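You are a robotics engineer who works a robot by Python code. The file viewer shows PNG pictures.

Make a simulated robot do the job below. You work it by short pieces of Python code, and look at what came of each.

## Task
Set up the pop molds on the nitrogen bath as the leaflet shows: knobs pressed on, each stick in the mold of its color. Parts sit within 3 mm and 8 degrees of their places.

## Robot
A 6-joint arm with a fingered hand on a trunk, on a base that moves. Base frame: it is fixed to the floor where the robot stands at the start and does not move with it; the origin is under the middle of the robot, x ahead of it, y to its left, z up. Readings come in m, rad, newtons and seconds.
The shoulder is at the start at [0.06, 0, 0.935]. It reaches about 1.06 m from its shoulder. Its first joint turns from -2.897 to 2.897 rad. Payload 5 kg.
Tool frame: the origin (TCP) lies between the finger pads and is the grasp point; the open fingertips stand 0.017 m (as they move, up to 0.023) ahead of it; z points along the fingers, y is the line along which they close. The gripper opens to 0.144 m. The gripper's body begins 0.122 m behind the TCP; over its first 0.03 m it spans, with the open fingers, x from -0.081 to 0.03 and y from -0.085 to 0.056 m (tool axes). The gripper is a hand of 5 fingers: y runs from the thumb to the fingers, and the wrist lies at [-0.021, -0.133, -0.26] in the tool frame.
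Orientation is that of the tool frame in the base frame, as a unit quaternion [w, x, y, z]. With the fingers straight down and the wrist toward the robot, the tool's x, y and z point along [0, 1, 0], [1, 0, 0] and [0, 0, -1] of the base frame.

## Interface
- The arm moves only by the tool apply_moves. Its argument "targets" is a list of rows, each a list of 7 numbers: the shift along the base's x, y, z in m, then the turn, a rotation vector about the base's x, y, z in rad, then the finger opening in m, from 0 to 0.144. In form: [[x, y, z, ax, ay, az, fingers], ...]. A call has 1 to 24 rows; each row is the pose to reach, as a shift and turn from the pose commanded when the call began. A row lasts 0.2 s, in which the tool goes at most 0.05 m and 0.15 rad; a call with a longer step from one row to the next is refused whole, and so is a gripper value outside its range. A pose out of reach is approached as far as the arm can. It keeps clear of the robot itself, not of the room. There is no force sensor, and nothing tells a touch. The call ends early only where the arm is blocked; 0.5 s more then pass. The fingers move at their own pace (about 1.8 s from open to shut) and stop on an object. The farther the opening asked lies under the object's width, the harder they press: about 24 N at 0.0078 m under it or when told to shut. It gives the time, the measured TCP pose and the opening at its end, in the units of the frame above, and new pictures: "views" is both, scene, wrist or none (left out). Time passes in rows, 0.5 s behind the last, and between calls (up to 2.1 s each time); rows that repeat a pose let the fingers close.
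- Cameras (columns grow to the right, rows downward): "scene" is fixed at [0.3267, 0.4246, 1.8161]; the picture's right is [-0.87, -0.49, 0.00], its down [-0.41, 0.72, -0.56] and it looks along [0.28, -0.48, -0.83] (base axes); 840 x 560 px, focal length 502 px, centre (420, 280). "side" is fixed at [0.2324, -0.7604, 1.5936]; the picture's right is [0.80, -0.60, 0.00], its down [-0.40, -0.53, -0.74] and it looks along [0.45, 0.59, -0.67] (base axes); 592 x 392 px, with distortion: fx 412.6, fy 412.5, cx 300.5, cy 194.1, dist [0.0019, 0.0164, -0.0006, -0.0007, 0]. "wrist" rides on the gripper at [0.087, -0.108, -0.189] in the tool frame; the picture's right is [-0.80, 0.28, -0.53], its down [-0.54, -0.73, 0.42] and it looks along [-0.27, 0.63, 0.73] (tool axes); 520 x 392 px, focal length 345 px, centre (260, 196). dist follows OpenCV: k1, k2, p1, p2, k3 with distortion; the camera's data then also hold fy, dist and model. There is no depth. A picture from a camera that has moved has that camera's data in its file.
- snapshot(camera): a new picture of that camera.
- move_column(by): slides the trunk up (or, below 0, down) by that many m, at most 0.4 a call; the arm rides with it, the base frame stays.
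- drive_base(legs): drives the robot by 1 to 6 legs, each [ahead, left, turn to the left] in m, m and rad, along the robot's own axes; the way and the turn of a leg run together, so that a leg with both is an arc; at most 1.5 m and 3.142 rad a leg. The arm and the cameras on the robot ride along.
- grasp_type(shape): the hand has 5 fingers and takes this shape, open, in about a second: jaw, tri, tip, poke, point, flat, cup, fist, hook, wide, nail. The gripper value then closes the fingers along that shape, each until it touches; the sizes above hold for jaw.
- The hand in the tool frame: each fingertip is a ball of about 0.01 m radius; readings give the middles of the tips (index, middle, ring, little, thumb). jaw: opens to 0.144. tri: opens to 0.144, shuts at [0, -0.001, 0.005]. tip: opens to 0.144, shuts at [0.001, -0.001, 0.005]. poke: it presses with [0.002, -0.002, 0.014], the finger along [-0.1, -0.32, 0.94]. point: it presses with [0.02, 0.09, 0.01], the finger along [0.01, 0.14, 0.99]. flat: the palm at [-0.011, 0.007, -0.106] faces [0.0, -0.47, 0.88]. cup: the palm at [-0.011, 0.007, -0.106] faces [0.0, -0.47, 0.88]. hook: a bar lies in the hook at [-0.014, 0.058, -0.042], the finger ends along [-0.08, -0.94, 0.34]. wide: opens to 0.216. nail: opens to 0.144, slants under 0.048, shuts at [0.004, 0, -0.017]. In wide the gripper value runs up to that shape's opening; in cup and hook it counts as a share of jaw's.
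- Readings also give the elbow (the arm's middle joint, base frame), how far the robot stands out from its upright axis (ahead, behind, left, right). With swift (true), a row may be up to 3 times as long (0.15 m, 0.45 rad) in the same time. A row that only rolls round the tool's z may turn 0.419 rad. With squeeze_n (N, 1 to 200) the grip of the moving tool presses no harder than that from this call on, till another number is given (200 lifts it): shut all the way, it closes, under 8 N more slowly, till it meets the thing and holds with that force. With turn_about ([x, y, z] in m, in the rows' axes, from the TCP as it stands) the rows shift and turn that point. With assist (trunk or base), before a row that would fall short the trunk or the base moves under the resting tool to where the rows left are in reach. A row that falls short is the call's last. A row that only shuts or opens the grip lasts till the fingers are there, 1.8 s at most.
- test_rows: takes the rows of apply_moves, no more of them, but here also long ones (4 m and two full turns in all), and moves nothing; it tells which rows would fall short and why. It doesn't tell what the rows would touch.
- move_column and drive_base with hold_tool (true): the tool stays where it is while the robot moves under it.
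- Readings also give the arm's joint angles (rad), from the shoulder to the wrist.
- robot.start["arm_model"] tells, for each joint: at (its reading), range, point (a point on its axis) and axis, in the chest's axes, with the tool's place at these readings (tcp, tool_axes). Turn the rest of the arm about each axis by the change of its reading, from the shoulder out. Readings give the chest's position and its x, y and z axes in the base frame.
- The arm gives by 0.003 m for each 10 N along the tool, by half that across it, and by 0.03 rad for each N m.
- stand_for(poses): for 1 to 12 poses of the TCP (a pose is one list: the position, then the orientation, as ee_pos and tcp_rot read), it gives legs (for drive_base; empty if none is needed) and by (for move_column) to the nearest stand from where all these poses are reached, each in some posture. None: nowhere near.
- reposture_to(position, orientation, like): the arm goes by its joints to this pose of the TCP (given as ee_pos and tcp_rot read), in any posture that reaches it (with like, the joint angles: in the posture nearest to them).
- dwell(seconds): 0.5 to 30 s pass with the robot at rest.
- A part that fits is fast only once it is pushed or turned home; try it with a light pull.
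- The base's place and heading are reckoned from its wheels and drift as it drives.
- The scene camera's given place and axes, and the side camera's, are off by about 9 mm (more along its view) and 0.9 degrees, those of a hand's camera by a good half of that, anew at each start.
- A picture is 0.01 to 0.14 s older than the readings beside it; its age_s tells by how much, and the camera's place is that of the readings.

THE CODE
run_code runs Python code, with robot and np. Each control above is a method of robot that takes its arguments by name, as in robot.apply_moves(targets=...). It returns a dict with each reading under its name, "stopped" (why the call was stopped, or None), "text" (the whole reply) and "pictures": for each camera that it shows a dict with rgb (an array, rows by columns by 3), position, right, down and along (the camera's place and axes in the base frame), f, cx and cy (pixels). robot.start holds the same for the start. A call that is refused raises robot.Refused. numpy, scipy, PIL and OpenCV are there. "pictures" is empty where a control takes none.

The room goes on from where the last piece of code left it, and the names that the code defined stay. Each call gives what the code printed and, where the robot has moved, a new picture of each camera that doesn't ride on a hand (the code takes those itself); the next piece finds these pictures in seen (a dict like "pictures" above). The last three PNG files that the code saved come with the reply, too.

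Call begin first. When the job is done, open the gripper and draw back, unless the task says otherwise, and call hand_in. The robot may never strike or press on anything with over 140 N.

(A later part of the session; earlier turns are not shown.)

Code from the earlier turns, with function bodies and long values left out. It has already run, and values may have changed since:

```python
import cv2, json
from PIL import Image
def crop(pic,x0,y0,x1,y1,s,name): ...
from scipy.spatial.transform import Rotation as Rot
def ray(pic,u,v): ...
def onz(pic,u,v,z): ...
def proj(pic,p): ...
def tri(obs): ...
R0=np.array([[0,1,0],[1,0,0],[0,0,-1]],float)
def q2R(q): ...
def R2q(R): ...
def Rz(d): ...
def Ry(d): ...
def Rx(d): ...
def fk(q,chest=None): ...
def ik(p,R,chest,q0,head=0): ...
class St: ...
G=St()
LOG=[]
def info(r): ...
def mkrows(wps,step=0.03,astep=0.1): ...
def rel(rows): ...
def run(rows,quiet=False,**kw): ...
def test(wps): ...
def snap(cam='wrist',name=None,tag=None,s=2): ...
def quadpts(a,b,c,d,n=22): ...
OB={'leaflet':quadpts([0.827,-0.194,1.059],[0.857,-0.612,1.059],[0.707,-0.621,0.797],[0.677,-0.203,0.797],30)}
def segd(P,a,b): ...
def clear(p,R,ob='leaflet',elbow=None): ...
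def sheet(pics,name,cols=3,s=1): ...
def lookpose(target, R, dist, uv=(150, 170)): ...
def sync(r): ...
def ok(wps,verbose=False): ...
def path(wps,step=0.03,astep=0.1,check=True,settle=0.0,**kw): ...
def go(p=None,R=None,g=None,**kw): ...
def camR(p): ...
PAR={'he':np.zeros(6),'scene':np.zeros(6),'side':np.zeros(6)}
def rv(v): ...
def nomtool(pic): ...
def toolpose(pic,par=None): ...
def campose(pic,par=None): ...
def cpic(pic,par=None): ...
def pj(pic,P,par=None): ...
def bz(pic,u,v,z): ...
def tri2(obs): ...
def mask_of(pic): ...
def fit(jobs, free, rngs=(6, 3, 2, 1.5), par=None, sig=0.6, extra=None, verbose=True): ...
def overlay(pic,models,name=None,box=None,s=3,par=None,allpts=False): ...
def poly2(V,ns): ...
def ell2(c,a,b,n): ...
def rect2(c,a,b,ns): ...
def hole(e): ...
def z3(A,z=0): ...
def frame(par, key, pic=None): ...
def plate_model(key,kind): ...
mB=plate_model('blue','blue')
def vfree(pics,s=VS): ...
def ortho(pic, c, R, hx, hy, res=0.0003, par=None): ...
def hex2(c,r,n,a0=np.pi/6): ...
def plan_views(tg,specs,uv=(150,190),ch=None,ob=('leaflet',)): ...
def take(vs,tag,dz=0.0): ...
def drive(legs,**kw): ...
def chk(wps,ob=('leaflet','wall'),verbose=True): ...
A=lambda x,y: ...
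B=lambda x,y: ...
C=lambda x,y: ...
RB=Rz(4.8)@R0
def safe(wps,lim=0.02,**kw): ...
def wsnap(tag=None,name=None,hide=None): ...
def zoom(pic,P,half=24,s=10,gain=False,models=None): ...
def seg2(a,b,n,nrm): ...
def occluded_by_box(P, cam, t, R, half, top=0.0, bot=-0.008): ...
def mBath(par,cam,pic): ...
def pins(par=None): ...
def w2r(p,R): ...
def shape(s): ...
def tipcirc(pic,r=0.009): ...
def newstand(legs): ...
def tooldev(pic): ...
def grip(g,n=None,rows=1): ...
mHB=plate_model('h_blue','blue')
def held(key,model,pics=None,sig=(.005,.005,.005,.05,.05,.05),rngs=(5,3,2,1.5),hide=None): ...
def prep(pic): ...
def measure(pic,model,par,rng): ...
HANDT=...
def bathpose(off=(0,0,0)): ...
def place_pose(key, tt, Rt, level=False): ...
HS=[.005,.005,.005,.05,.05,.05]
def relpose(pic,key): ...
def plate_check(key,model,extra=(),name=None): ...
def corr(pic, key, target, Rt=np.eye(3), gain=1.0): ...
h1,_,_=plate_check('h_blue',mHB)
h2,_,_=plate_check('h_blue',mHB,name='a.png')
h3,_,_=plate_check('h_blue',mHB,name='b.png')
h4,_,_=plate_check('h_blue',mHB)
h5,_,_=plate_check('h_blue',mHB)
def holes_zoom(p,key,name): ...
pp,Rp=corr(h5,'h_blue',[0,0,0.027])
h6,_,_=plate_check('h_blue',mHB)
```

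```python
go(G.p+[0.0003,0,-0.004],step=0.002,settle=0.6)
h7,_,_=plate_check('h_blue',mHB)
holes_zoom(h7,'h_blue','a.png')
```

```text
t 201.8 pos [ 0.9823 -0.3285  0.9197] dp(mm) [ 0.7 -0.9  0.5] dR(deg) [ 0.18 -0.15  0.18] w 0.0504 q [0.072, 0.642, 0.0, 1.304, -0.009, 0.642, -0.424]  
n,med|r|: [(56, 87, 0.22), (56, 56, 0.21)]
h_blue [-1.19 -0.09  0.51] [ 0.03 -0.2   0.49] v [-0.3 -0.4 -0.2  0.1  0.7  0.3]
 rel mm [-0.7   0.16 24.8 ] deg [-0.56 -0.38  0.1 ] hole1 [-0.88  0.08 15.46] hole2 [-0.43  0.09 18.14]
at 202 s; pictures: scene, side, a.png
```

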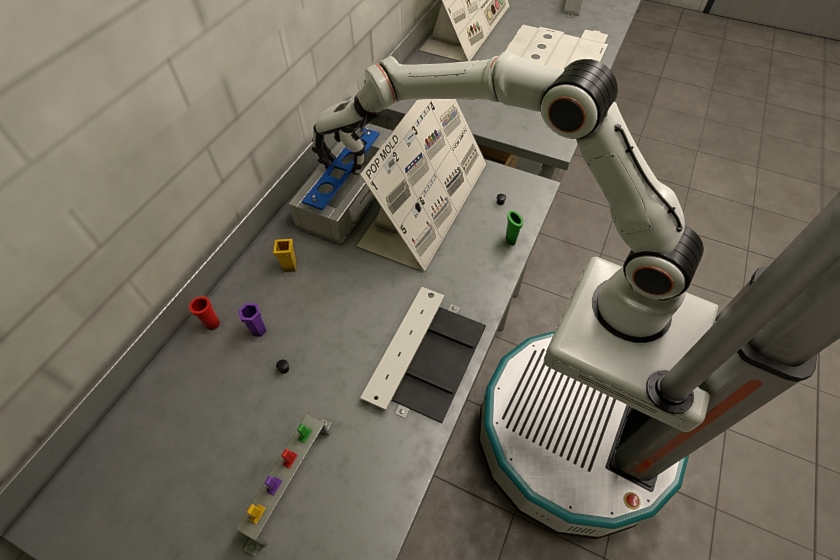

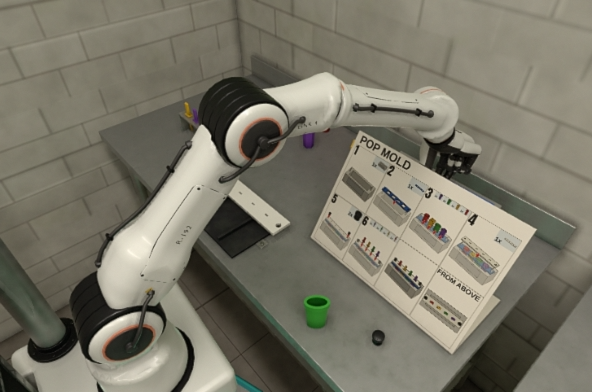

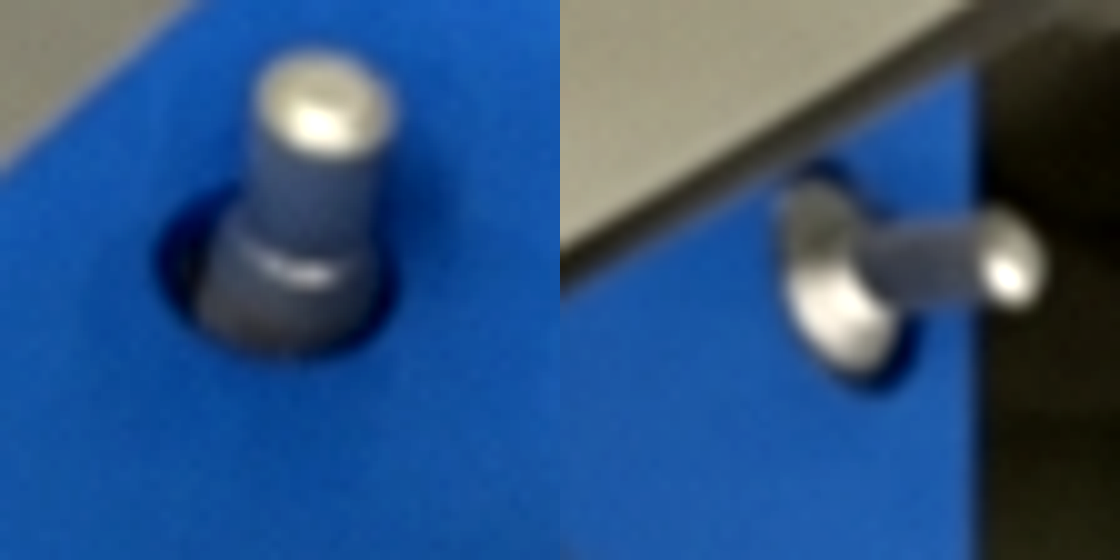

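```python
go(G.p+[0.0005,0,-0.009],step=0.002,settle=0.4)
h8,t_,R_=plate_check('h_blue',mHB)
assert abs(np.degrees(Rot.from_matrix(R_).as_rotvec()[0]))<1.5
grip(0.056,rows=2);grip(0.064,rows=2)
h9=wsnap('rel',hide=[HANDT])
go(G.p+[0,0,0.012],g=0.07,step=0.004);go(G.p+[0,0,0.06],step=0.015,settle=0.6)
h10=wsnap('rel',hide=[HANDT])
Image.fromarray(np.hstack([overlay(q,[],None,None,1.6) for q in (h9,h10)])).save('a.png')
```

```text
t 203.3 pos [ 0.9821 -0.3291  0.9097] dp(mm) [-0.  -1.5 -0.5] dR(deg) [ 0.18 -0.15  0.09] w 0.0504 q [0.072, 0.653, 0.0, 1.312, 0.002, 0.621, -0.422]  
n,med|r|: [(57, 84, 0.24), (57, 72, 0.41)]
h_blue [-1.28 -0.02  0.52] [ 0.37 -0.15  0.36] v [-0.  -0.2  0.4  0.1  1.1  0. ]
 rel mm [-0.4   0.19 15.48] deg [-0.2  -0.25 -0.09] hole1 [-0.14  0.17  7.01] hole2 [-0.58  0.17  7.95]
w 0.056 tips [[0.0125, 0.0383, 0.0058], [-0.0134, 0.0391, 0.0054], [-0.035, -0.0055, -0.0927], [-0.0519, -0.0079, -0.1], [0.0, -0.039, 0.0042]] [ 0.002  -0.0012 -0.0001]
w 0.0631 tips [[0.0112, 0.0414, 0.0052], [-0.0138, 0.0418, 0.0063], [-0.0361, -0.0086, -0.0805], [-0.0519, -0.0109, -0.0911], [0.0007, -0.0412, 0.0043]] [ 0.0014 -0.0003  0.0002]
t 206.4 pos [ 0.9832 -0.3283  0.9214] dp(mm) [ 1.1 -0.7 -0.8] dR(deg) [ 0.26 -0.23  0.09] w 0.0704 q [0.072, 0.642, 0.0, 1.299, -0.01, 0.648, -0.421]  
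t 207.9 pos [ 0.9823 -0.3286  0.9796] dp(mm) [ 0.2 -1.  -2.6] dR(deg) [ 0.34 -0.15  0.09] w 0.0698 q [0.073, 0.602, 0.0, 1.216, -0.073, 0.791, -0.433]
at 208 s; pictures: scene, side, a.png
```

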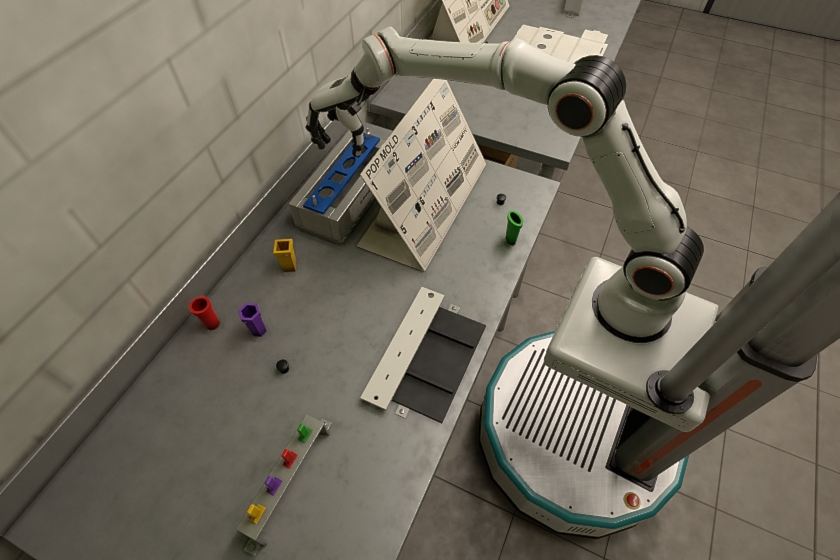

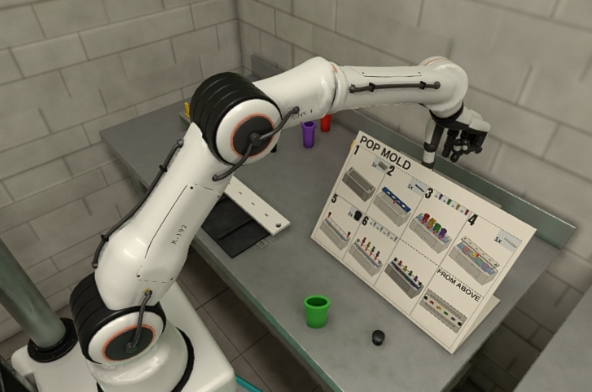

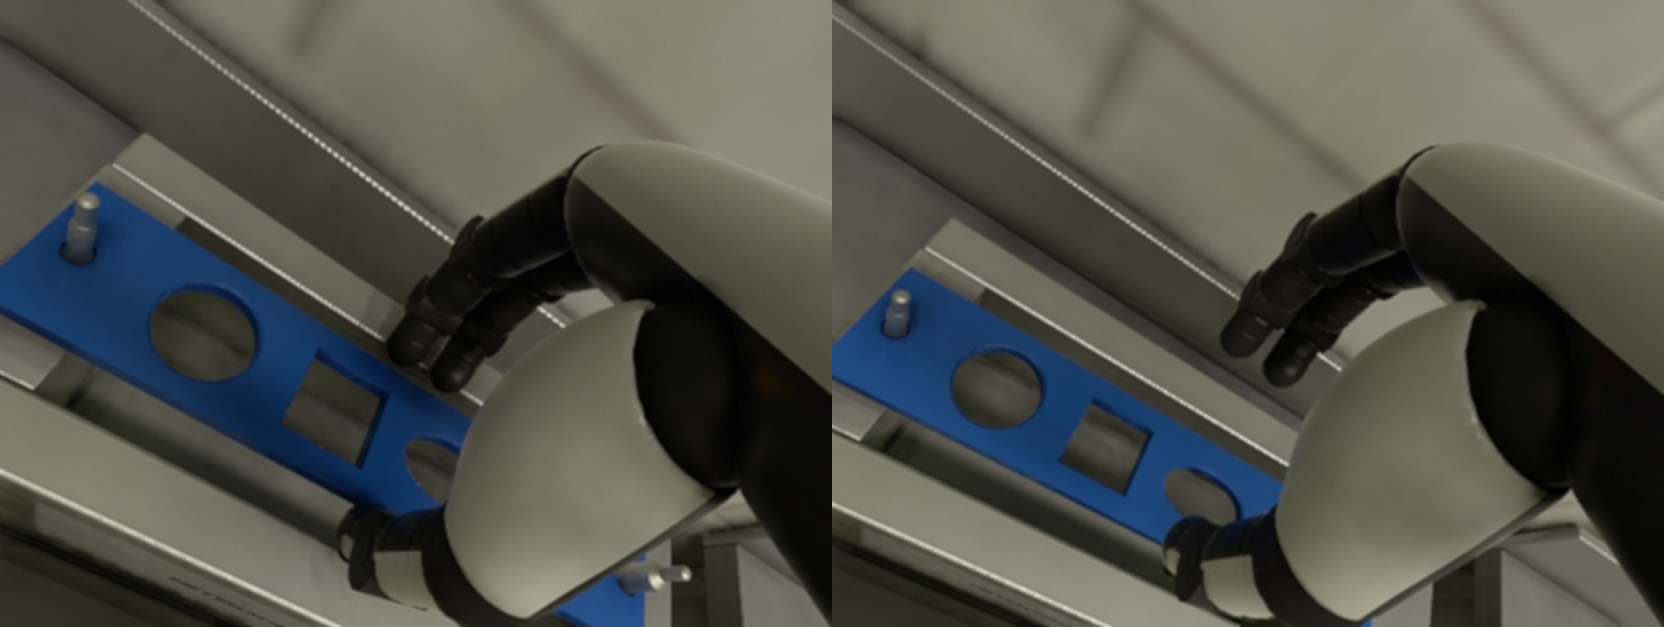

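```python
safe([([0.985,-0.42,1.0],RB)],settle=0.8);s1=[h10,wsnap('seat',hide=[HANDT])]
safe([([0.97,-0.36,1.13],RB)]);go(g=0.144,quiet=True)
for p,R in [([0.92,-0.33,1.14],Rz(-25)@Ry(8)@R0),([0.90,-0.28,1.14],Rz(-50)@Ry(5)@R0),([0.92,-0.37,1.14],Ry(8)@R0)]:
    safe([(p,R)],settle=0.8,quiet=True);s1.append(wsnap('seat'))
PAR['blue0']=PAR['blue'].copy();mB0=plate_model('blue0','blue')
PAR['blue']=PAR['bath']+[0,0,0.008,0,0,0]
for p in s1:p['occ']=['blue']
SD=fit([(p,m) for p in s1 for m in (mB,mBath)],{'blue':[.003,.003,.003,.02,.02,.02],**vfree(s1)},rngs=(3,2,1.5))
t,R=relpose(s1[0],'blue');print(t*1000,np.degrees(Rot.from_matrix(R).as_rotvec()));print([np.round(PAR['v%d'%p['id']]*1000,1) for p in s1])
overlay(s1[2],[mB,mBath,pins()],'a.png',(0,150,300,350),4);
```

```text
min clearances [0.048 0.083 0.059 0.041 0.204 0.144]
t 209.8 pos [ 0.9856 -0.4223  0.9981] dp(mm) [ 0.6 -2.3 -1.9] dR(deg) [-0.17  0.16 -0.02] w 0.0698 q [0.216, 0.66, 0.0, 1.079, 0.005, 0.927, -0.668]  
min clearances [0.041 0.112 0.08  0.045 0.209 0.148]
t 211.2 pos [ 0.9711 -0.3604  1.1299] dp(mm) [ 1.1 -0.4 -0.1] dR(deg) [-0.17  0.16 -0.02] w 0.0698 q [0.127, 0.59, 0.0, 0.871, -0.197, 1.234, -0.586]  
min clearances [0.055 0.227 0.18  0.056 0.203 0.162]
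min clearances [0.056 0.251 0.184 0.084 0.174 0.191]
min clearances [0.057 0.245 0.184 0.079 0.181 0.186]
n,med|r|: [(59, 84, 0.16), (59, 102, 0.22), (60, 85, 0.08), (60, 121, 0.17), (61, 130, 0.18), (61, 187, 0.16), (62, 180, 0.13), (62, 188, 0.19), (63, 130, 0.09), (63, 180, 0.07)]
[ 0.1054 -0.0905  8.1443] [ 0.1432 -0.51    0.0465]
[array([ 0.1, -0.6,  0.2,  0.2,  0.5, -0.6]), array([-0.3,  0.5,  0.3,  0.6,  0.5, -0.1]), array([-0.5, -0. ,  0.7, -0.7,  0.7,  0.4]), array([-0.8,  0.4,  0.9, -0.8,  0.8,  0.3]), array([-0.1,  0.5,  0.3,  0.7,  0.3,  0.5])]
at 227 s; pictures: scene, side, a.png
```

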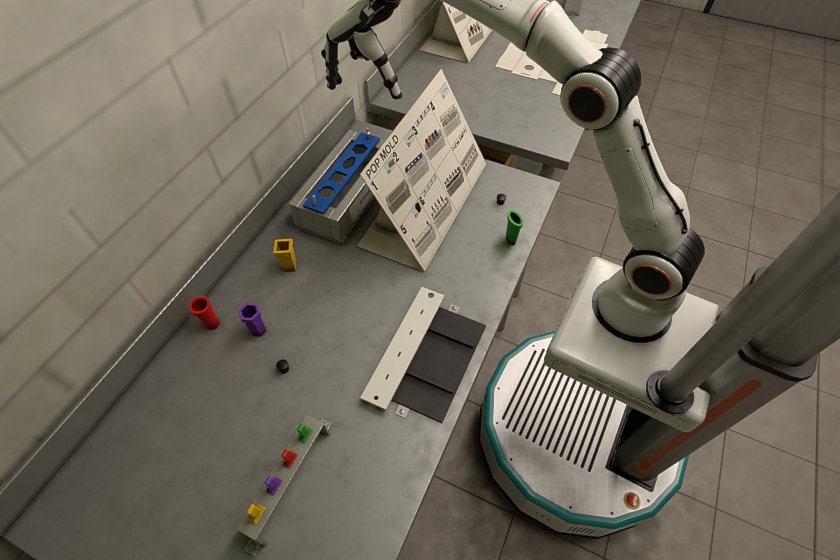

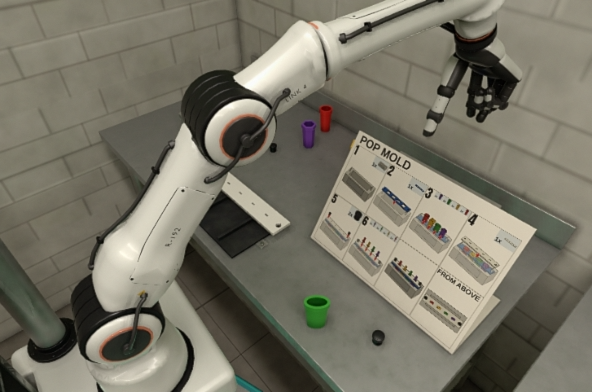

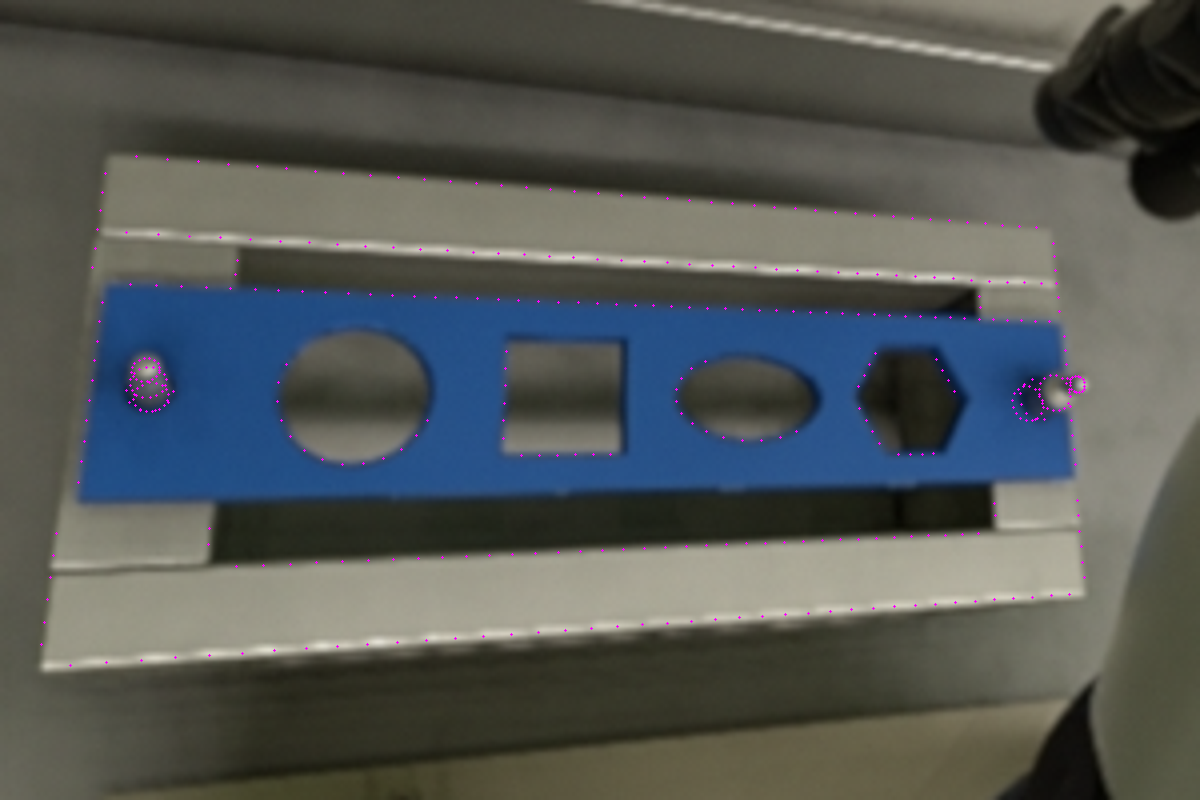

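```python
PAR['blue'][3:5]=0
safe([([0.82,-0.25,1.16],R0)])
newstand([[0.04,0.19,0]])
OB['wall']=quadpts([1.06,0.5,0.8],[1.155,-0.65,0.8],[1.155,-0.65,1.4],[1.06,0.5,1.4],60)
vy=plan_views([0.965,-0.055,0.86],[(0,0,0,0.30),(-35,0,0,0.30),(30,0,0,0.30),(0,15,0,0.31)],uv=(170,220),ob=('leaflet','wall'))
vp=plan_views([0.97,0.13,0.86],[(0,0,0,0.35),(-35,0,0,0.35),(35,0,0,0.35),(0,15,0,0.36),(0,-15,0,0.36)],uv=(160,200),ob=('leaflet','wall'))
```

```text
min clearances [0.067 0.246 0.188 0.093 0.253 0.2  ]
t 231.0 pos [ 0.8215 -0.2517  1.1581] dp(mm) [ 1.5 -1.7 -1.9] dR(deg) [-0.08  0.08 -0.32] w 0.1369 q [-0.08, 0.082, 0.0, 1.499, -0.354, 1.073, -0.182]  
stand 3 None [0.1887, -0.1226, 0.002] [0.1904, -0.1205, 1.0353] [0.8618, -0.0606, 1.158]
(0, 0, 0) [ 0.9278 -0.1143  0.9321] [ 0.03  0.37  0.    1.69 -0.09  0.5  -0.19] 0.0 [array([0.009, 0.096, 0.024, 0.085]), array([0.077, 0.24 , 0.184, 0.257])] low 0.917 xmax 1.028
(-35, 0, 0) [ 0.9005 -0.0823  0.9321] [-0.18  0.35  0.    1.72 -0.93  0.83  1.04] 0.0 [array([0.058, 0.169, 0.081, 0.163]), array([0.106, 0.204, 0.206, 0.263])] low 0.917 xmax 0.988
(30, 0, 0) [ 0.9625 -0.125   0.9321] [ 0.15  0.56  0.    1.41  0.37  0.85 -1.25] 0.0 [array([0.062, 0.064, 0.037, 0.069]), array([0.021, 0.209, 0.134, 0.2  ])] low 0.917 xmax 1.084
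(0, 15, 0) [ 0.9453 -0.1134  0.9489] [ 0.02  0.59  0.    1.26 -0.28  1.07 -0.32] 0.0 [array([0.051, 0.138, 0.076, 0.128]), array([0.017, 0.168, 0.122, 0.168])] low 0.909 xmax 1.044
(0, 0, 0) [0.8982 0.0568 0.9709] [-0.29  0.31  0.    1.67 -0.5   0.65  0.36] 0.0 [array([0.177, 0.268, 0.188, 0.235]), array([0.093, 0.256, 0.199, 0.272])] low 0.956 xmax 0.998
(-35, 0, 0) [0.8692 0.1112 0.9709] [-0.53  0.42  0.    1.52 -1.02  1.2   1.13] 0.0 [array([0.203, 0.366, 0.278, 0.348]), array([0.121, 0.22 , 0.222, 0.278])] low 0.956 xmax 0.956
(35, 0, 0) [0.9531 0.0288 0.9709] [-0.09  0.51  0.    1.39  0.25  0.84 -1.01] 0.0 [array([0.146, 0.195, 0.145, 0.156]), array([0.018, 0.203, 0.127, 0.19 ])] low 0.956 xmax 1.075
(0, 15, 0) [0.9266 0.0572 0.9954] [-0.25  0.57  0.    1.17 -0.44  1.21 -0.05] 0.0 [array([0.178, 0.291, 0.213, 0.253]), array([0.02 , 0.173, 0.126, 0.172])] low 0.955 xmax 1.026
(0, -15, 0) [0.8647 0.0572 0.9555] [-0.36  0.15  0.    2.05 -1.41  0.33  1.46] 0.0 [array([0.177, 0.273, 0.188, 0.245]), array([0.125, 0.338, 0.273, 0.368])] low 0.916 xmax 0.965
at 234 s; pictures: scene, side
```

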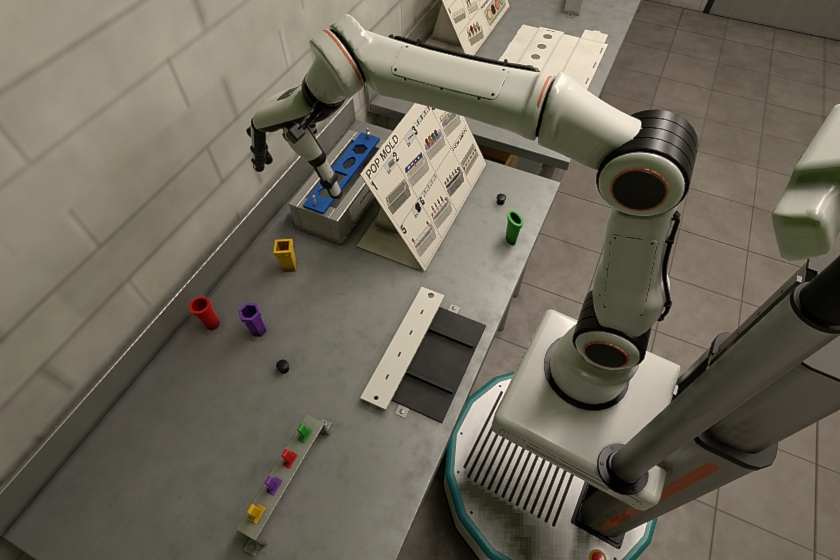

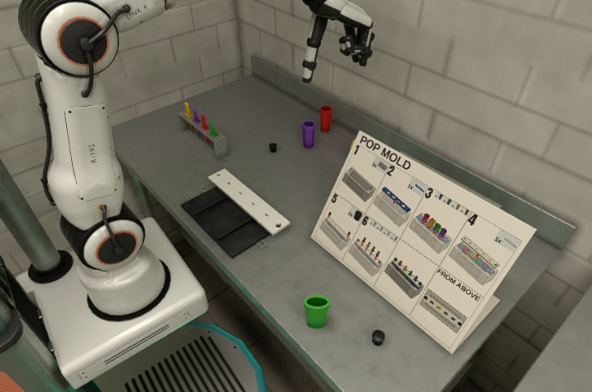

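```python
mv=[]
for p,R in [([0.89,-0.06,0.97],Rz(-35)@R0),([0.93,-0.10,0.975],Ry(12)@R0),([0.93,-0.09,0.96],Rz(25)@R0),([0.93,0.035,0.975],Rz(35)@R0),([0.91,0.06,0.995],Ry(15)@R0),([0.87,0.11,0.975],Rz(-35)@R0),([0.89,0.06,0.965],R0)]:
    try:
        safe([(p,R)],settle=0.8,quiet=True);mv.append(wsnap('mold'))
    except RuntimeError as e: print(e)
sheet(mv,'a.png')
```

```text
min clearances [0.067 0.204 0.113 0.115 0.213 0.215]
min clearances [0.033 0.152 0.078 0.038 0.194 0.145]
min clearances [0.034 0.102 0.046 0.044 0.201 0.149]
min clearances [0.056 0.114 0.059 0.038 0.226 0.149]
min clearances [0.138 0.211 0.155 0.034 0.189 0.143]
min clearances [0.191 0.297 0.215 0.043 0.197 0.153]
min clearances [0.18  0.27  0.189 0.101 0.227 0.207]
at 260 s; pictures: scene, side, a.png
```

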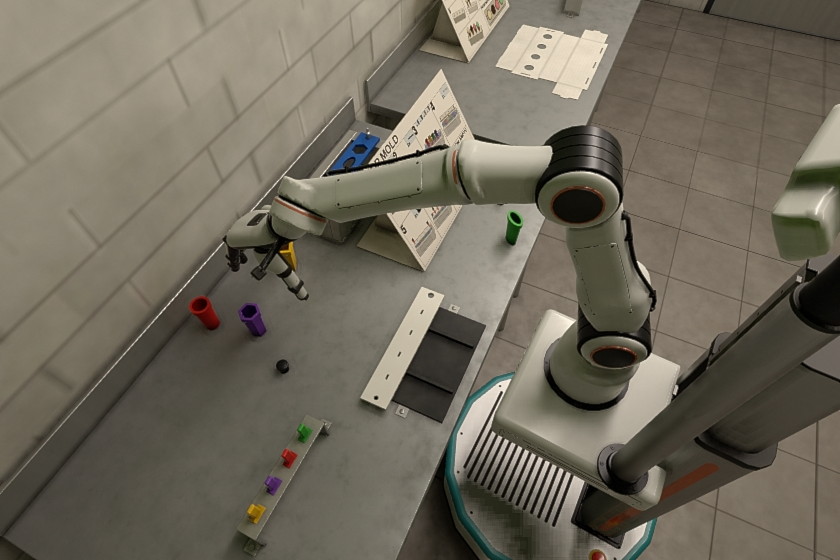

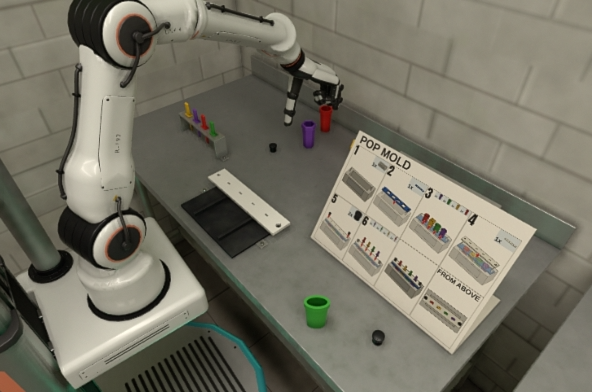

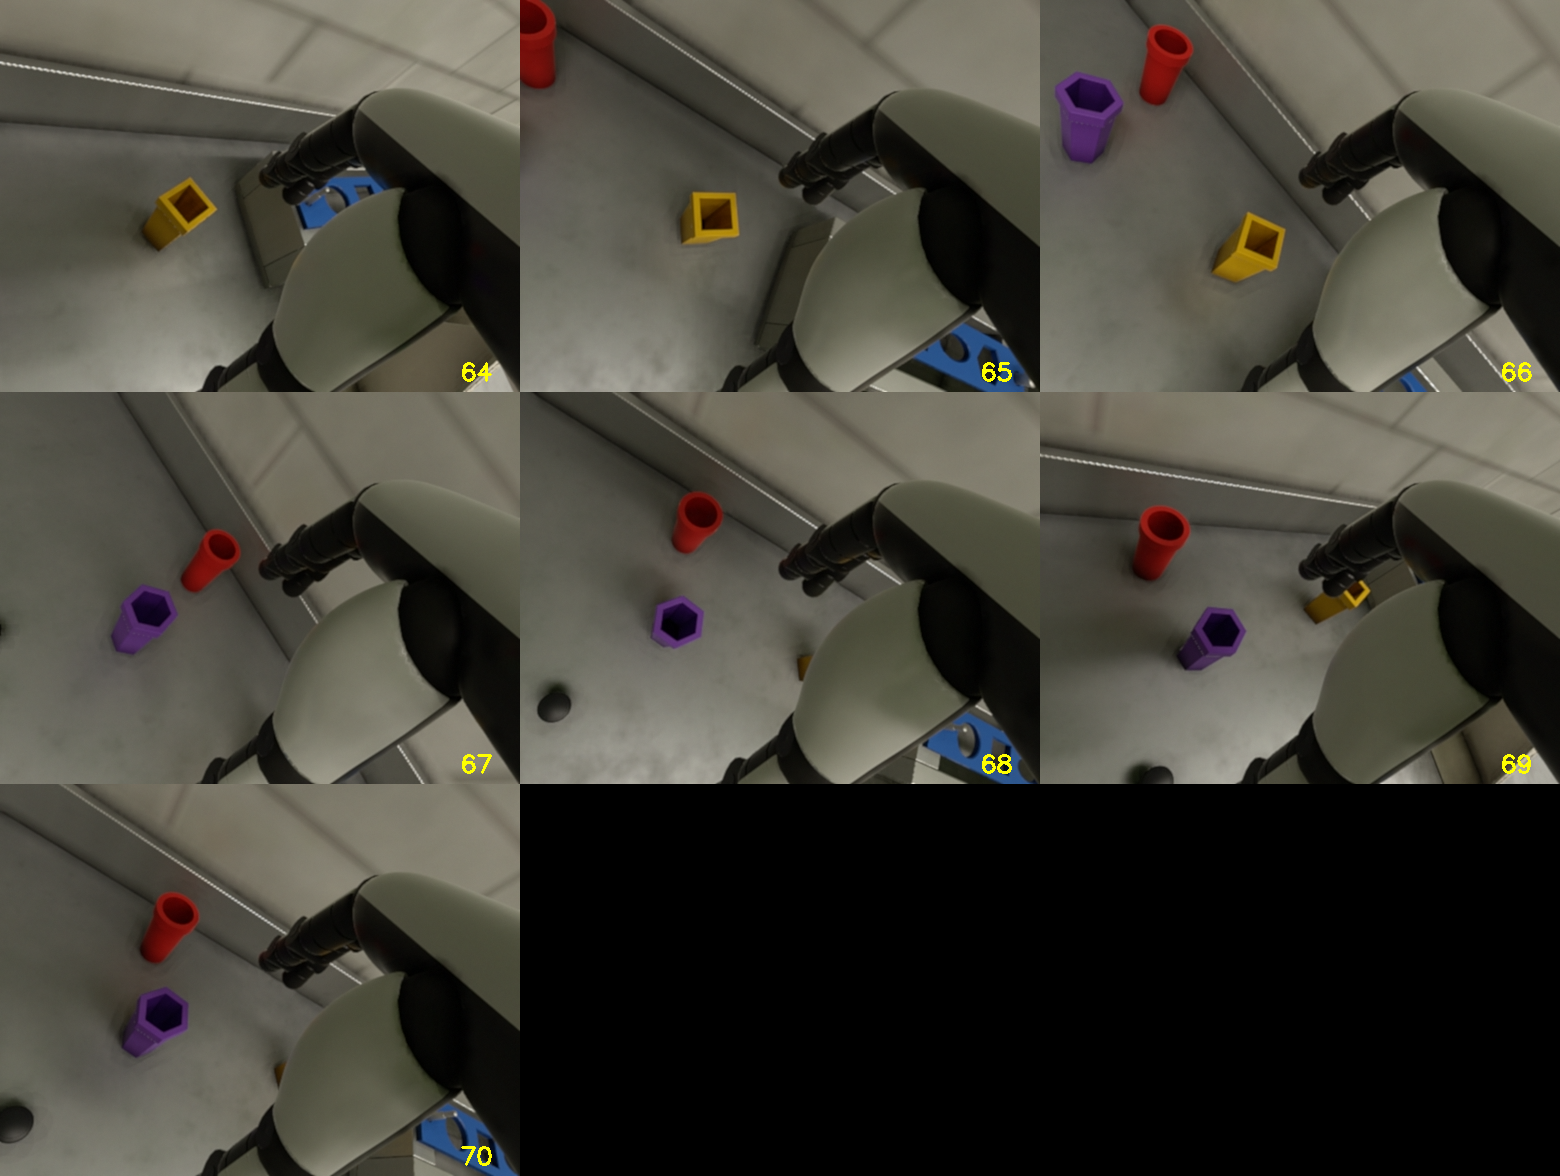

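```python
yc=[0.965,-0.055,0.85];pc=[0.928,0.117,0.85];rc=[1.03,0.157,0.85]
Image.fromarray(np.vstack([np.hstack([zoom(mv[0],yc,50,5,True),zoom(mv[2],yc,50,5,True),zoom(LOG[48],yc,50,5,True)]),np.hstack([zoom(mv[2],pc,50,5,True),zoom(mv[5],pc,50,5,True),zoom(mv[2],rc,50,5,True)])])).save('a.png')
print('y',tri2([(mv[0],192,204),(mv[1],196,214),(mv[2],222,240)]))
print('p',tri2([(mv[2],49,95),(mv[3],151,216),(mv[4],158,229),(mv[5],181,238),(mv[6],163,228)]))
print('r',tri2([(mv[2],130,43),(mv[3],221,155),(mv[4],180,120),(mv[5],124,132),(mv[6],177,126)]))
# backsplash lines: planes through two pixels
def lineplane(p,a,b):
    o,d1=ray(cpic(p),*a);_,d2=ray(cpic(p),*b);n=np.cross(d1,d2);return o,n/np.linalg.norm(n)
for z in (0.80,0.804,0.808): print(z,bz(mv[0],0,122,z),bz(mv[0],260,141,z),bz(mv[3],120,0,z),bz(mv[3],285,252,z))
for z in (0.88,0.89,0.9,0.91): print(z,bz(mv[0],0,63,z),bz(mv[0],330,114,z),bz(LOG[48],332,0,z),bz(LOG[48],425,88,z))
```

```text
y (array([ 0.9724, -0.0621,  0.887 ]), [0.001, 0.0012, 0.0013])
p (array([0.9243, 0.117 , 0.8826]), [0.001, 0.0005, 0.0008, 0.001, 0.0])
r (array([1.0303, 0.1568, 0.8801]), [0.0015, 0.0013, 0.0002, 0.0022, 0.0004])
0.8 [1.0969 0.0838 0.8   ] [ 1.1224 -0.2367  0.8   ] [1.0708 0.4673 0.8   ] [1.1104 0.0283 0.8   ]
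0.804 [1.0941 0.0836 0.804 ] [ 1.1193 -0.2332  0.804 ] [1.0678 0.4626 0.804 ] [1.1069 0.0284 0.804 ]
0.808 [1.0913 0.0834 0.808 ] [ 1.1162 -0.2298  0.808 ] [1.0647 0.4579 0.808 ] [1.1034 0.0286 0.808 ]
0.88 [1.0992 0.0828 0.88  ] [ 1.1317 -0.3175  0.88  ] [1.1011 0.0255 0.88  ] [ 1.1132 -0.2205  0.88  ]
0.89 [1.0901 0.0822 0.89  ] [ 1.1215 -0.3034  0.89  ] [1.0725 0.0271 0.89  ] [ 1.084  -0.2085  0.89  ]
0.9 [1.081  0.0817 0.9   ] [ 1.1112 -0.2893  0.9   ] [1.0439 0.0286 0.9   ] [ 1.0549 -0.1964  0.9   ]
0.91 [1.0719 0.0812 0.91  ] [ 1.1009 -0.2752  0.91  ] [1.0153 0.0302 0.91  ] [ 1.0257 -0.1844  0.91  ]
at 260 s; pictures: a.png
```

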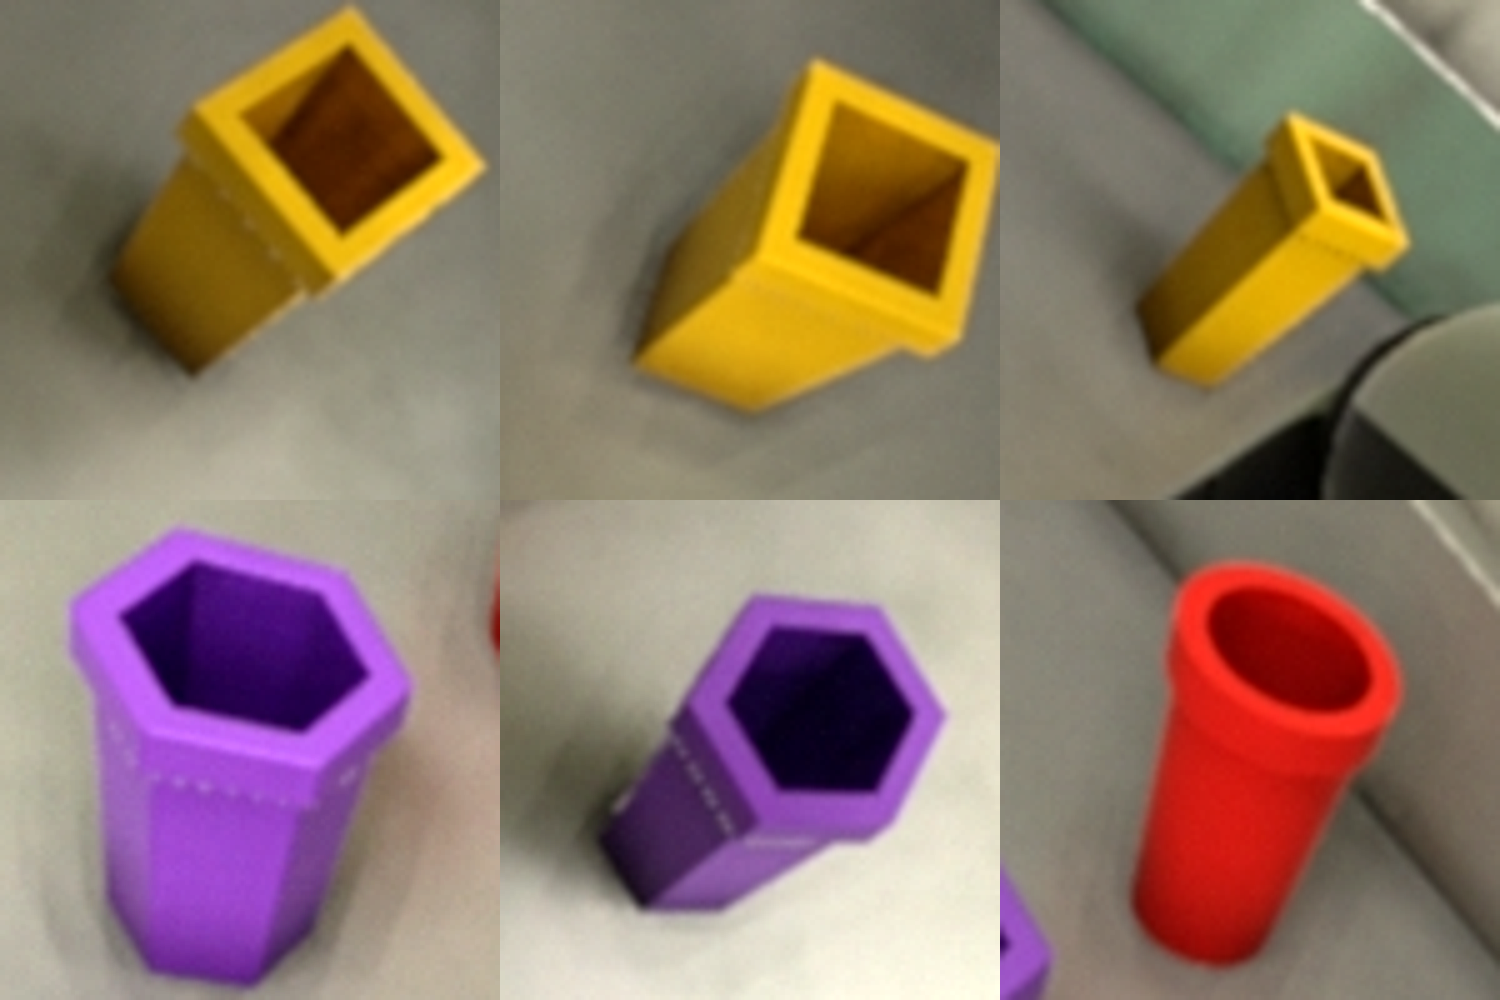

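```python
COL={'red':np.array([1,-.5,-.5])*.8,'yellow':np.array([.5,.5,-1])*.8,'purple':np.array([.5,-1,.5])*1.0,'green':np.array([-.5,1,-.5])*.9}
NS={'yellow':4,'purple':6,'red':0,'green':0}
def ring(kind,a,b,n=5):
    if kind=='yellow': return rect2((0,0),a,a,[n])
    if kind=='purple': return hex2((0,0),a/np.cos(np.pi/6),max(3,n-1))
    return ell2((0,0),a,b,n*6)
def verts(kind,a,b):
    if kind=='yellow': return np.array([(a,a),(-a,a),(-a,-a),(a,-a)])
    if kind=='purple': return np.array([(np.cos(np.pi/6+k*np.pi/3),np.sin(np.pi/6+k*np.pi/3)) for k in range(6)])*a/np.cos(np.pi/6)
    return ell2((0,0),a,b,48)[0]
def sil_use(P,T,N,hulls,cam,tol=0.0008):
    # points whose outward neighbour is outside all hulls, seen from cam
    ax=P.mean(0)-cam;ax/=np.linalg.norm(ax);e1=np.cross(ax,[0.3,0.2,1.]);e1/=np.linalg.norm(e1);e2=np.cross(ax,e1);dist=np.linalg.norm(P.mean(0)-cam)
    def pr(X): q=X-cam;return np.stack([q@e1,q@e2],1)/(q@ax)[:,None]*dist*1000
    uv=pr(P);t=pr(P+1e-4*T)-uv;t/=np.linalg.norm(t,axis=1)[:,None]+1e-12;n=np.stack([-t[:,1],t[:,0]],1);n*=np.sign((n*(pr(P+1e-4*N)-uv)).sum(1))[:,None]
    Q=uv+n*tol*1000;use=np.ones(len(P),bool)
    for H in hulls:
        h=cv2.convexHull(pr(H).astype(np.float32))[:,0,:].astype(float);e=np.roll(h,-1,0)-h;nn=np.stack([e[:,1],-e[:,0]],1);nn/=np.linalg.norm(nn,axis=1)[:,None]+1e-12
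        if ((h.mean(0)-h)*nn).sum(1).max()>0: nn=-nn
        d=((Q[:,None,:]-h[None])*nn[None]).sum(2).max(1);use&=d>tol*1000*0.75
    return use
def prism_edges(kind,a0,b0,z0,a1,b1,z1,cl,nv):
    # side silhouette candidates between two rings; cl is the camera in the local frame
    if NS.get(kind,0):
        V0=z3(verts(kind,a0,b0),z0);V1=z3(verts(kind,a1,b1),z1);Nn=V0*[1,1,0];Nn/=np.linalg.norm(Nn,axis=1)[:,None]
    else:
        am,bm,zm=(a0+a1)/2,(b0+b1)/2,(z0+z1)/2;k=1+((a1-a0)/am)*(cl[2]-zm)/(z1-z0)
        c=np.array([cl[0]/am,cl[1]/bm]);d=np.linalg.norm(c);ph=np.arctan2(c[1],c[0]);al=np.arccos(np.clip(k/d,-1,1));th=np.array([ph+al,ph-al])
        V0=np.c_[a0*np.cos(th),b0*np.sin(th),[z0]*2];V1=np.c_[a1*np.cos(th),b1*np.sin(th),[z1]*2];Nn=np.c_[np.cos(th)/am,np.sin(th)/bm,[0,0]];Nn/=np.linalg.norm(Nn,axis=1)[:,None]
    s=(np.arange(nv)+1)/(nv+1)
    P=(V0[:,None]+s[None,:,None]*(V1-V0)[:,None]).reshape(-1,3);T=np.repeat((V1-V0)/np.linalg.norm(V1-V0,axis=1)[:,None],nv,0)
    return P,T,np.repeat(Nn,nv,0)
def mold_model(key,kind):
    # frame at the middle of the top; d=[flange a, inner a, body top a, bottom a, flange h, height, b-a]
    def m(par,cam,pic):
        t,R=frame(par,key,pic);af,ai,at,ab,hf,H,e=par[kind+'_d'];cl=(cam-t)@R
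        if kind!='green': e=0
        seated=pic.get('seated',{}).get(key,False) if isinstance(pic.get('seated'),dict) else False
        es=[]
        for a,z,sg in ((af,0,1),(af,-hf,-1),(ab,-H,-1)):
            P,T,N=ring(kind,a,a+e,6);es.append((z3(P,z),z3(T),z3(N,0.7*sg)))
        es.append(prism_edges(kind,at,at+e,-hf,ab,ab+e,-H,cl,14));es.append(prism_edges(kind,af,af+e,0,af,af+e,-hf,cl,2))
        P,T,N=[np.vstack([x[i] for x in es]) for i in range(3)]
        hulls=[np.vstack([z3(verts(kind,af,af+e),0),z3(verts(kind,af,af+e),-hf)]),np.vstack([z3(verts(kind,at,at+e),-hf),z3(verts(kind,ab,ab+e),-H)])]
        use=sil_use(P,T,N,hulls,cl)
        zmin=pic.get('zmin',{}).get(key)
        if zmin is not None: use&=P[:,2]>zmin
        Pi,Ti,Ni=ring(kind,ai,ai+e,5)
        col=np.vstack([np.tile(COL[kind],(len(P),1)),np.tile([.33,.33,.33],(len(Pi),1))])
        P=np.vstack([P,z3(Pi)]);T=np.vstack([T,z3(Ti)]);N=np.vstack([N,z3(-Ni)]);use=np.r_[use,np.ones(len(Pi),bool)]
        return P@R.T+t,T@R.T,N@R.T,use,col,3
    return m
MM={k:mold_model(k,k) for k in COL}
PAR['yellow_d']=np.array([.0195,.013,.0165,.014,.010,.078,0]);PAR['purple_d']=np.array([.0205,.0145,.018,.015,.010,.078,0]);PAR['red_d']=np.array([.0215,.016,.019,.016,.010,.078,0]);PAR['green_d']=np.array([.016,.010,.013,.0105,.010,.078,.0103])
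c=[bz(mv[1],u,v,0.884) for u,v in ((172,193),(216,193),(219,233),(175,232))];print(c);d=c[1]-c[0];print(np.degrees(np.arctan2(d[1],d[0])))
PAR['yellow']=np.array([*np.mean(c,0),0,0,np.arctan2(d[1],d[0])+np.pi/2])
c=[bz(mv[4],u,v,0.884) for u,v in ((158,205),(181,217),(183,242),(158,255),(135,242),(136,217))];d=c[0]-c[3];print(np.degrees(np.arctan2(d[1],d[0])))
PAR['purple']=np.array([*np.mean(c,0),0,0,np.arctan2(d[1],d[0])-np.pi/6]);PAR['red']=np.array([1.029,0.1565,0.883,0,0,0])
jobs=[(mv[i],MM['yellow']) for i in (0,1,2)]+[(mv[i],MM['purple']) for i in (2,3,4,5,6)]+[(mv[i],MM['red']) for i in (2,3,4,5,6)]
DS=[.002,.002,.002,.002,.002,.004,0]
free={'yellow':[.005]*3+[0,0,.1],'purple':[.005]*3+[0,0,.1],'red':[.005]*3+[0,0,0],'yellow_d':DS,'purple_d':DS,'red_d':DS,**vfree(mv)}
SD=fit(jobs,free,rngs=(5,3,2,1.5))
for k in free:
    if k[0]!='v': print(k,np.round(PAR[k]*1000,2),np.round(SD[k]*1000,2))
Image.fromarray(np.vstack([np.hstack([zoom(mv[0],yc,50,5,models=[MM['yellow']]),zoom(mv[2],yc,50,5,models=[MM['yellow']]),zoom(LOG[48],yc,50,5,models=[MM['yellow']])]),np.hstack([zoom(mv[2],pc,50,5,models=[MM['purple']]),zoom(mv[5],pc,50,5,models=[MM['purple']]),zoom(mv[2],rc,50,5,models=[MM['red']])])])).save('a.png')
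```

```text
[array([ 0.979 , -0.0341,  0.884 ]), array([ 1.0027, -0.0681,  0.884 ]), array([ 0.9708, -0.0889,  0.884 ]), array([ 0.9504, -0.0542,  0.884 ])]
-55.11705482806477
31.7284156050022
n,med|r|: [(64, 80, 0.18), (65, 68, 0.1), (66, 68, 0.07), (66, 83, 0.09), (67, 88, 0.11), (68, 72, 0.11), (69, 75, 0.16), (70, 72, 0.18), (66, 95, 0.08), (67, 92, 0.08), (68, 86, 0.09), (69, 91, 0.09), (70, 94, 0.07)]
yellow [974.94 -62.38 882.58   0.     0.   596.84] [0.8  0.42 1.39 0.   0.   5.93]
purple [924.51 115.87 883.23   0.     0.   -96.32] [0.36 0.28 0.72 0.   0.   6.57]
red [1028.92  155.25  883.03    0.      0.      0.  ] [0.6  0.33 0.78 0.   0.   0.  ]
yellow_d [20.   14.54 17.87 15.04  9.88 69.75  0.  ] [0.14 0.11 0.21 0.17 1.76 0.84 0.  ]
purple_d [21.01 15.57 18.51 15.32 11.52 84.62  0.  ] [0.08 0.06 0.14 0.13 0.8  0.61 0.  ]
red_d [22.12 16.39 19.78 16.19 11.78 79.15  0.  ] [0.09 0.07 0.17 0.14 0.56 0.48 0.  ]
at 260 s; pictures: a.png
```

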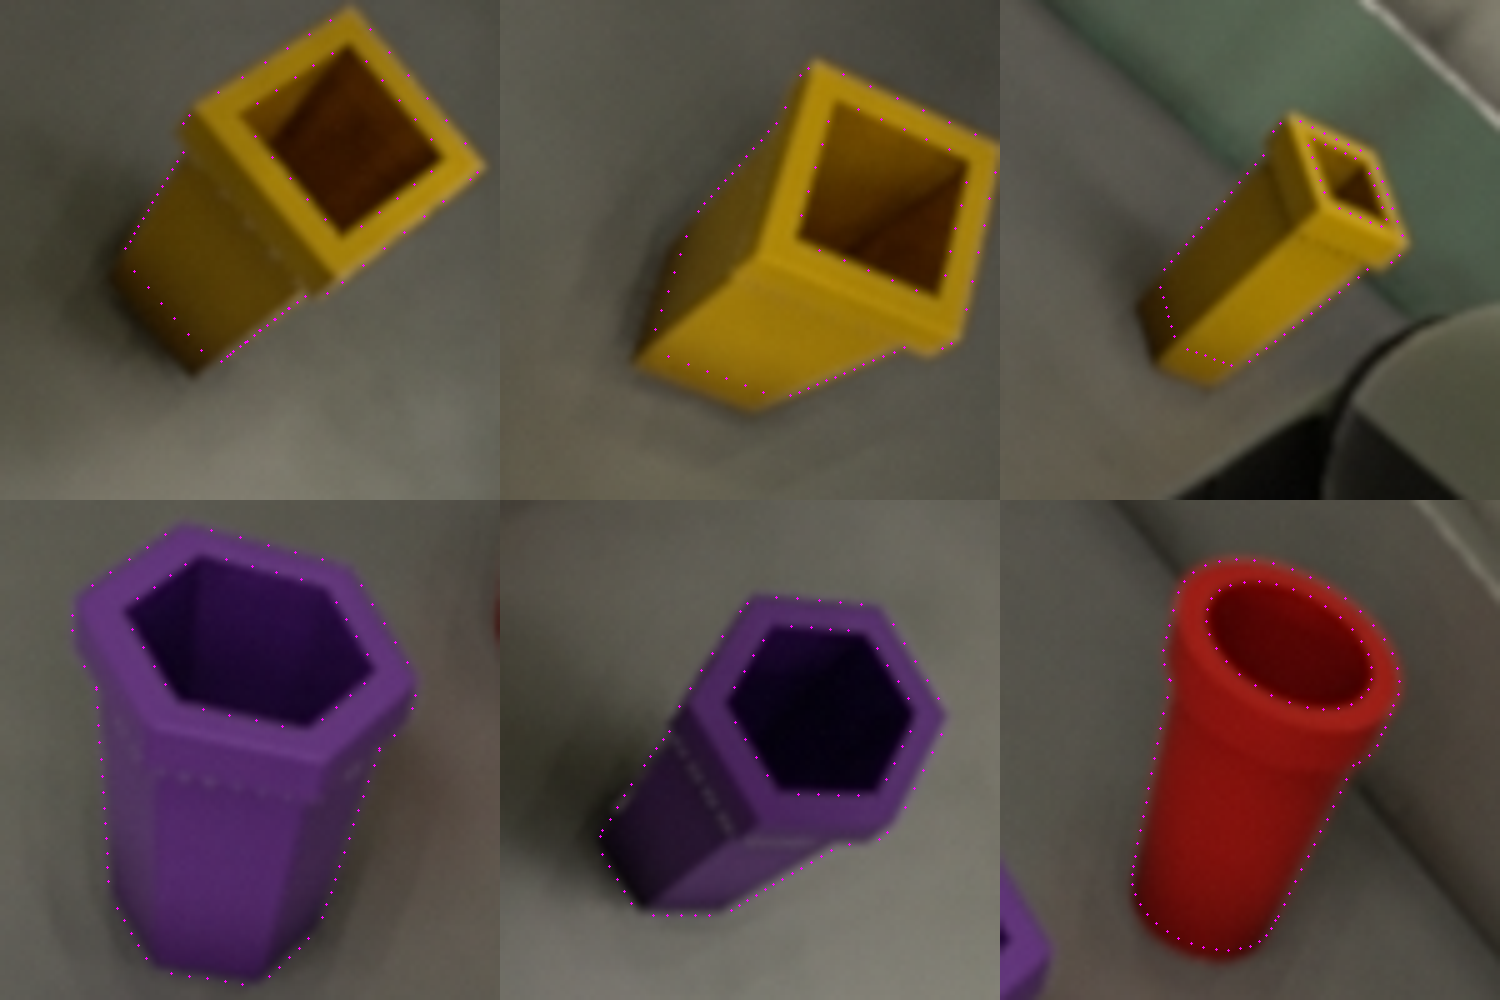

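```python
for k in ('yellow','purple','red','green'): PAR[k+'_d'][4]=0.012;PAR[k+'_d'][5]=0.082
DS=[.002,.002,.002,.002,0,0,0]
free={'yellow':[.005]*3+[0,0,.1],'purple':[.005]*3+[0,0,.1],'red':[.005]*3+[0,0,0],'yellow_d':DS,'purple_d':DS,'red_d':DS,**vfree(mv)}
SD=fit(jobs,free,rngs=(3,2,1.5))
for k in free:
    if k[0]!='v': print(k,np.round(PAR[k]*1000,2))
from scipy.ndimage import gaussian_filter
def wallimg(pic,off):
    Y,Z=np.meshgrid(np.arange(0.35,-0.25,-0.002),np.arange(1.2,0.91,-0.002));X=1.098+off-(Y-0.083)*np.tan(np.radians(4.5))
    uv=pj(pic,np.stack([X.ravel(),Y.ravel(),Z.ravel()],1));u=uv[:,0].reshape(X.shape).astype(np.float32);v=uv[:,1].reshape(X.shape).astype(np.float32)
    g=cv2.remap(pic['rgb'].mean(2).astype(np.float32),u-.5,v-.5,cv2.INTER_LINEAR);m=cv2.remap(mask_of(pic),u,v,cv2.INTER_NEAREST)>0
    m=cv2.erode(m.astype(np.uint8),np.ones((13,13),np.uint8))>0
    return g-gaussian_filter(g,4),m
for off in np.arange(0,0.061,0.005):
    W=[wallimg(p,off) for p in (mv[0],mv[3],mv[5],mv[6],LOG[48],LOG[35])];sc_=[]
    for i in range(len(W)):
        for j in range(i):
            m=W[i][1]&W[j][1]
            if m.sum()>1500: sc_.append(np.corrcoef(W[i][0][m],W[j][0][m])[0,1])
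    print(round(off,3),np.round(np.mean(sc_),3),len(sc_))
```

```text
n,med|r|: [(64, 72, 0.21), (65, 63, 0.09), (66, 66, 0.09), (66, 82, 0.15), (67, 88, 0.11), (68, 69, 0.1), (69, 69, 0.16), (70, 71, 0.24), (66, 95, 0.09), (67, 97, 0.1), (68, 90, 0.1), (69, 90, 0.08), (70, 91, 0.08)]
yellow [974.35 -61.87 883.67   0.     0.   596.44]
purple [924.23 115.72 884.14   0.     0.   -98.28]
red [1028.21  154.96  884.12    0.      0.      0.  ]
yellow_d [19.92 14.48 17.55 14.5  12.   82.    0.  ]
purple_d [20.96 15.53 18.26 15.57 12.   82.    0.  ]
red_d [22.05 16.33 19.43 16.24 12.   82.    0.  ]
0.0 0.201 6
0.005 0.498 6
0.01 0.805 6
0.015 0.931 6
0.02 0.79 6
0.025 0.51 6
0.03 0.244 5
0.035 0.003 4
0.04 -0.137 4
0.045 -0.201 4
0.05 -0.2 4
0.055 -0.147 4
0.06 -0.073 4
at 260 s; pictures: none, as the robot has not moved
```

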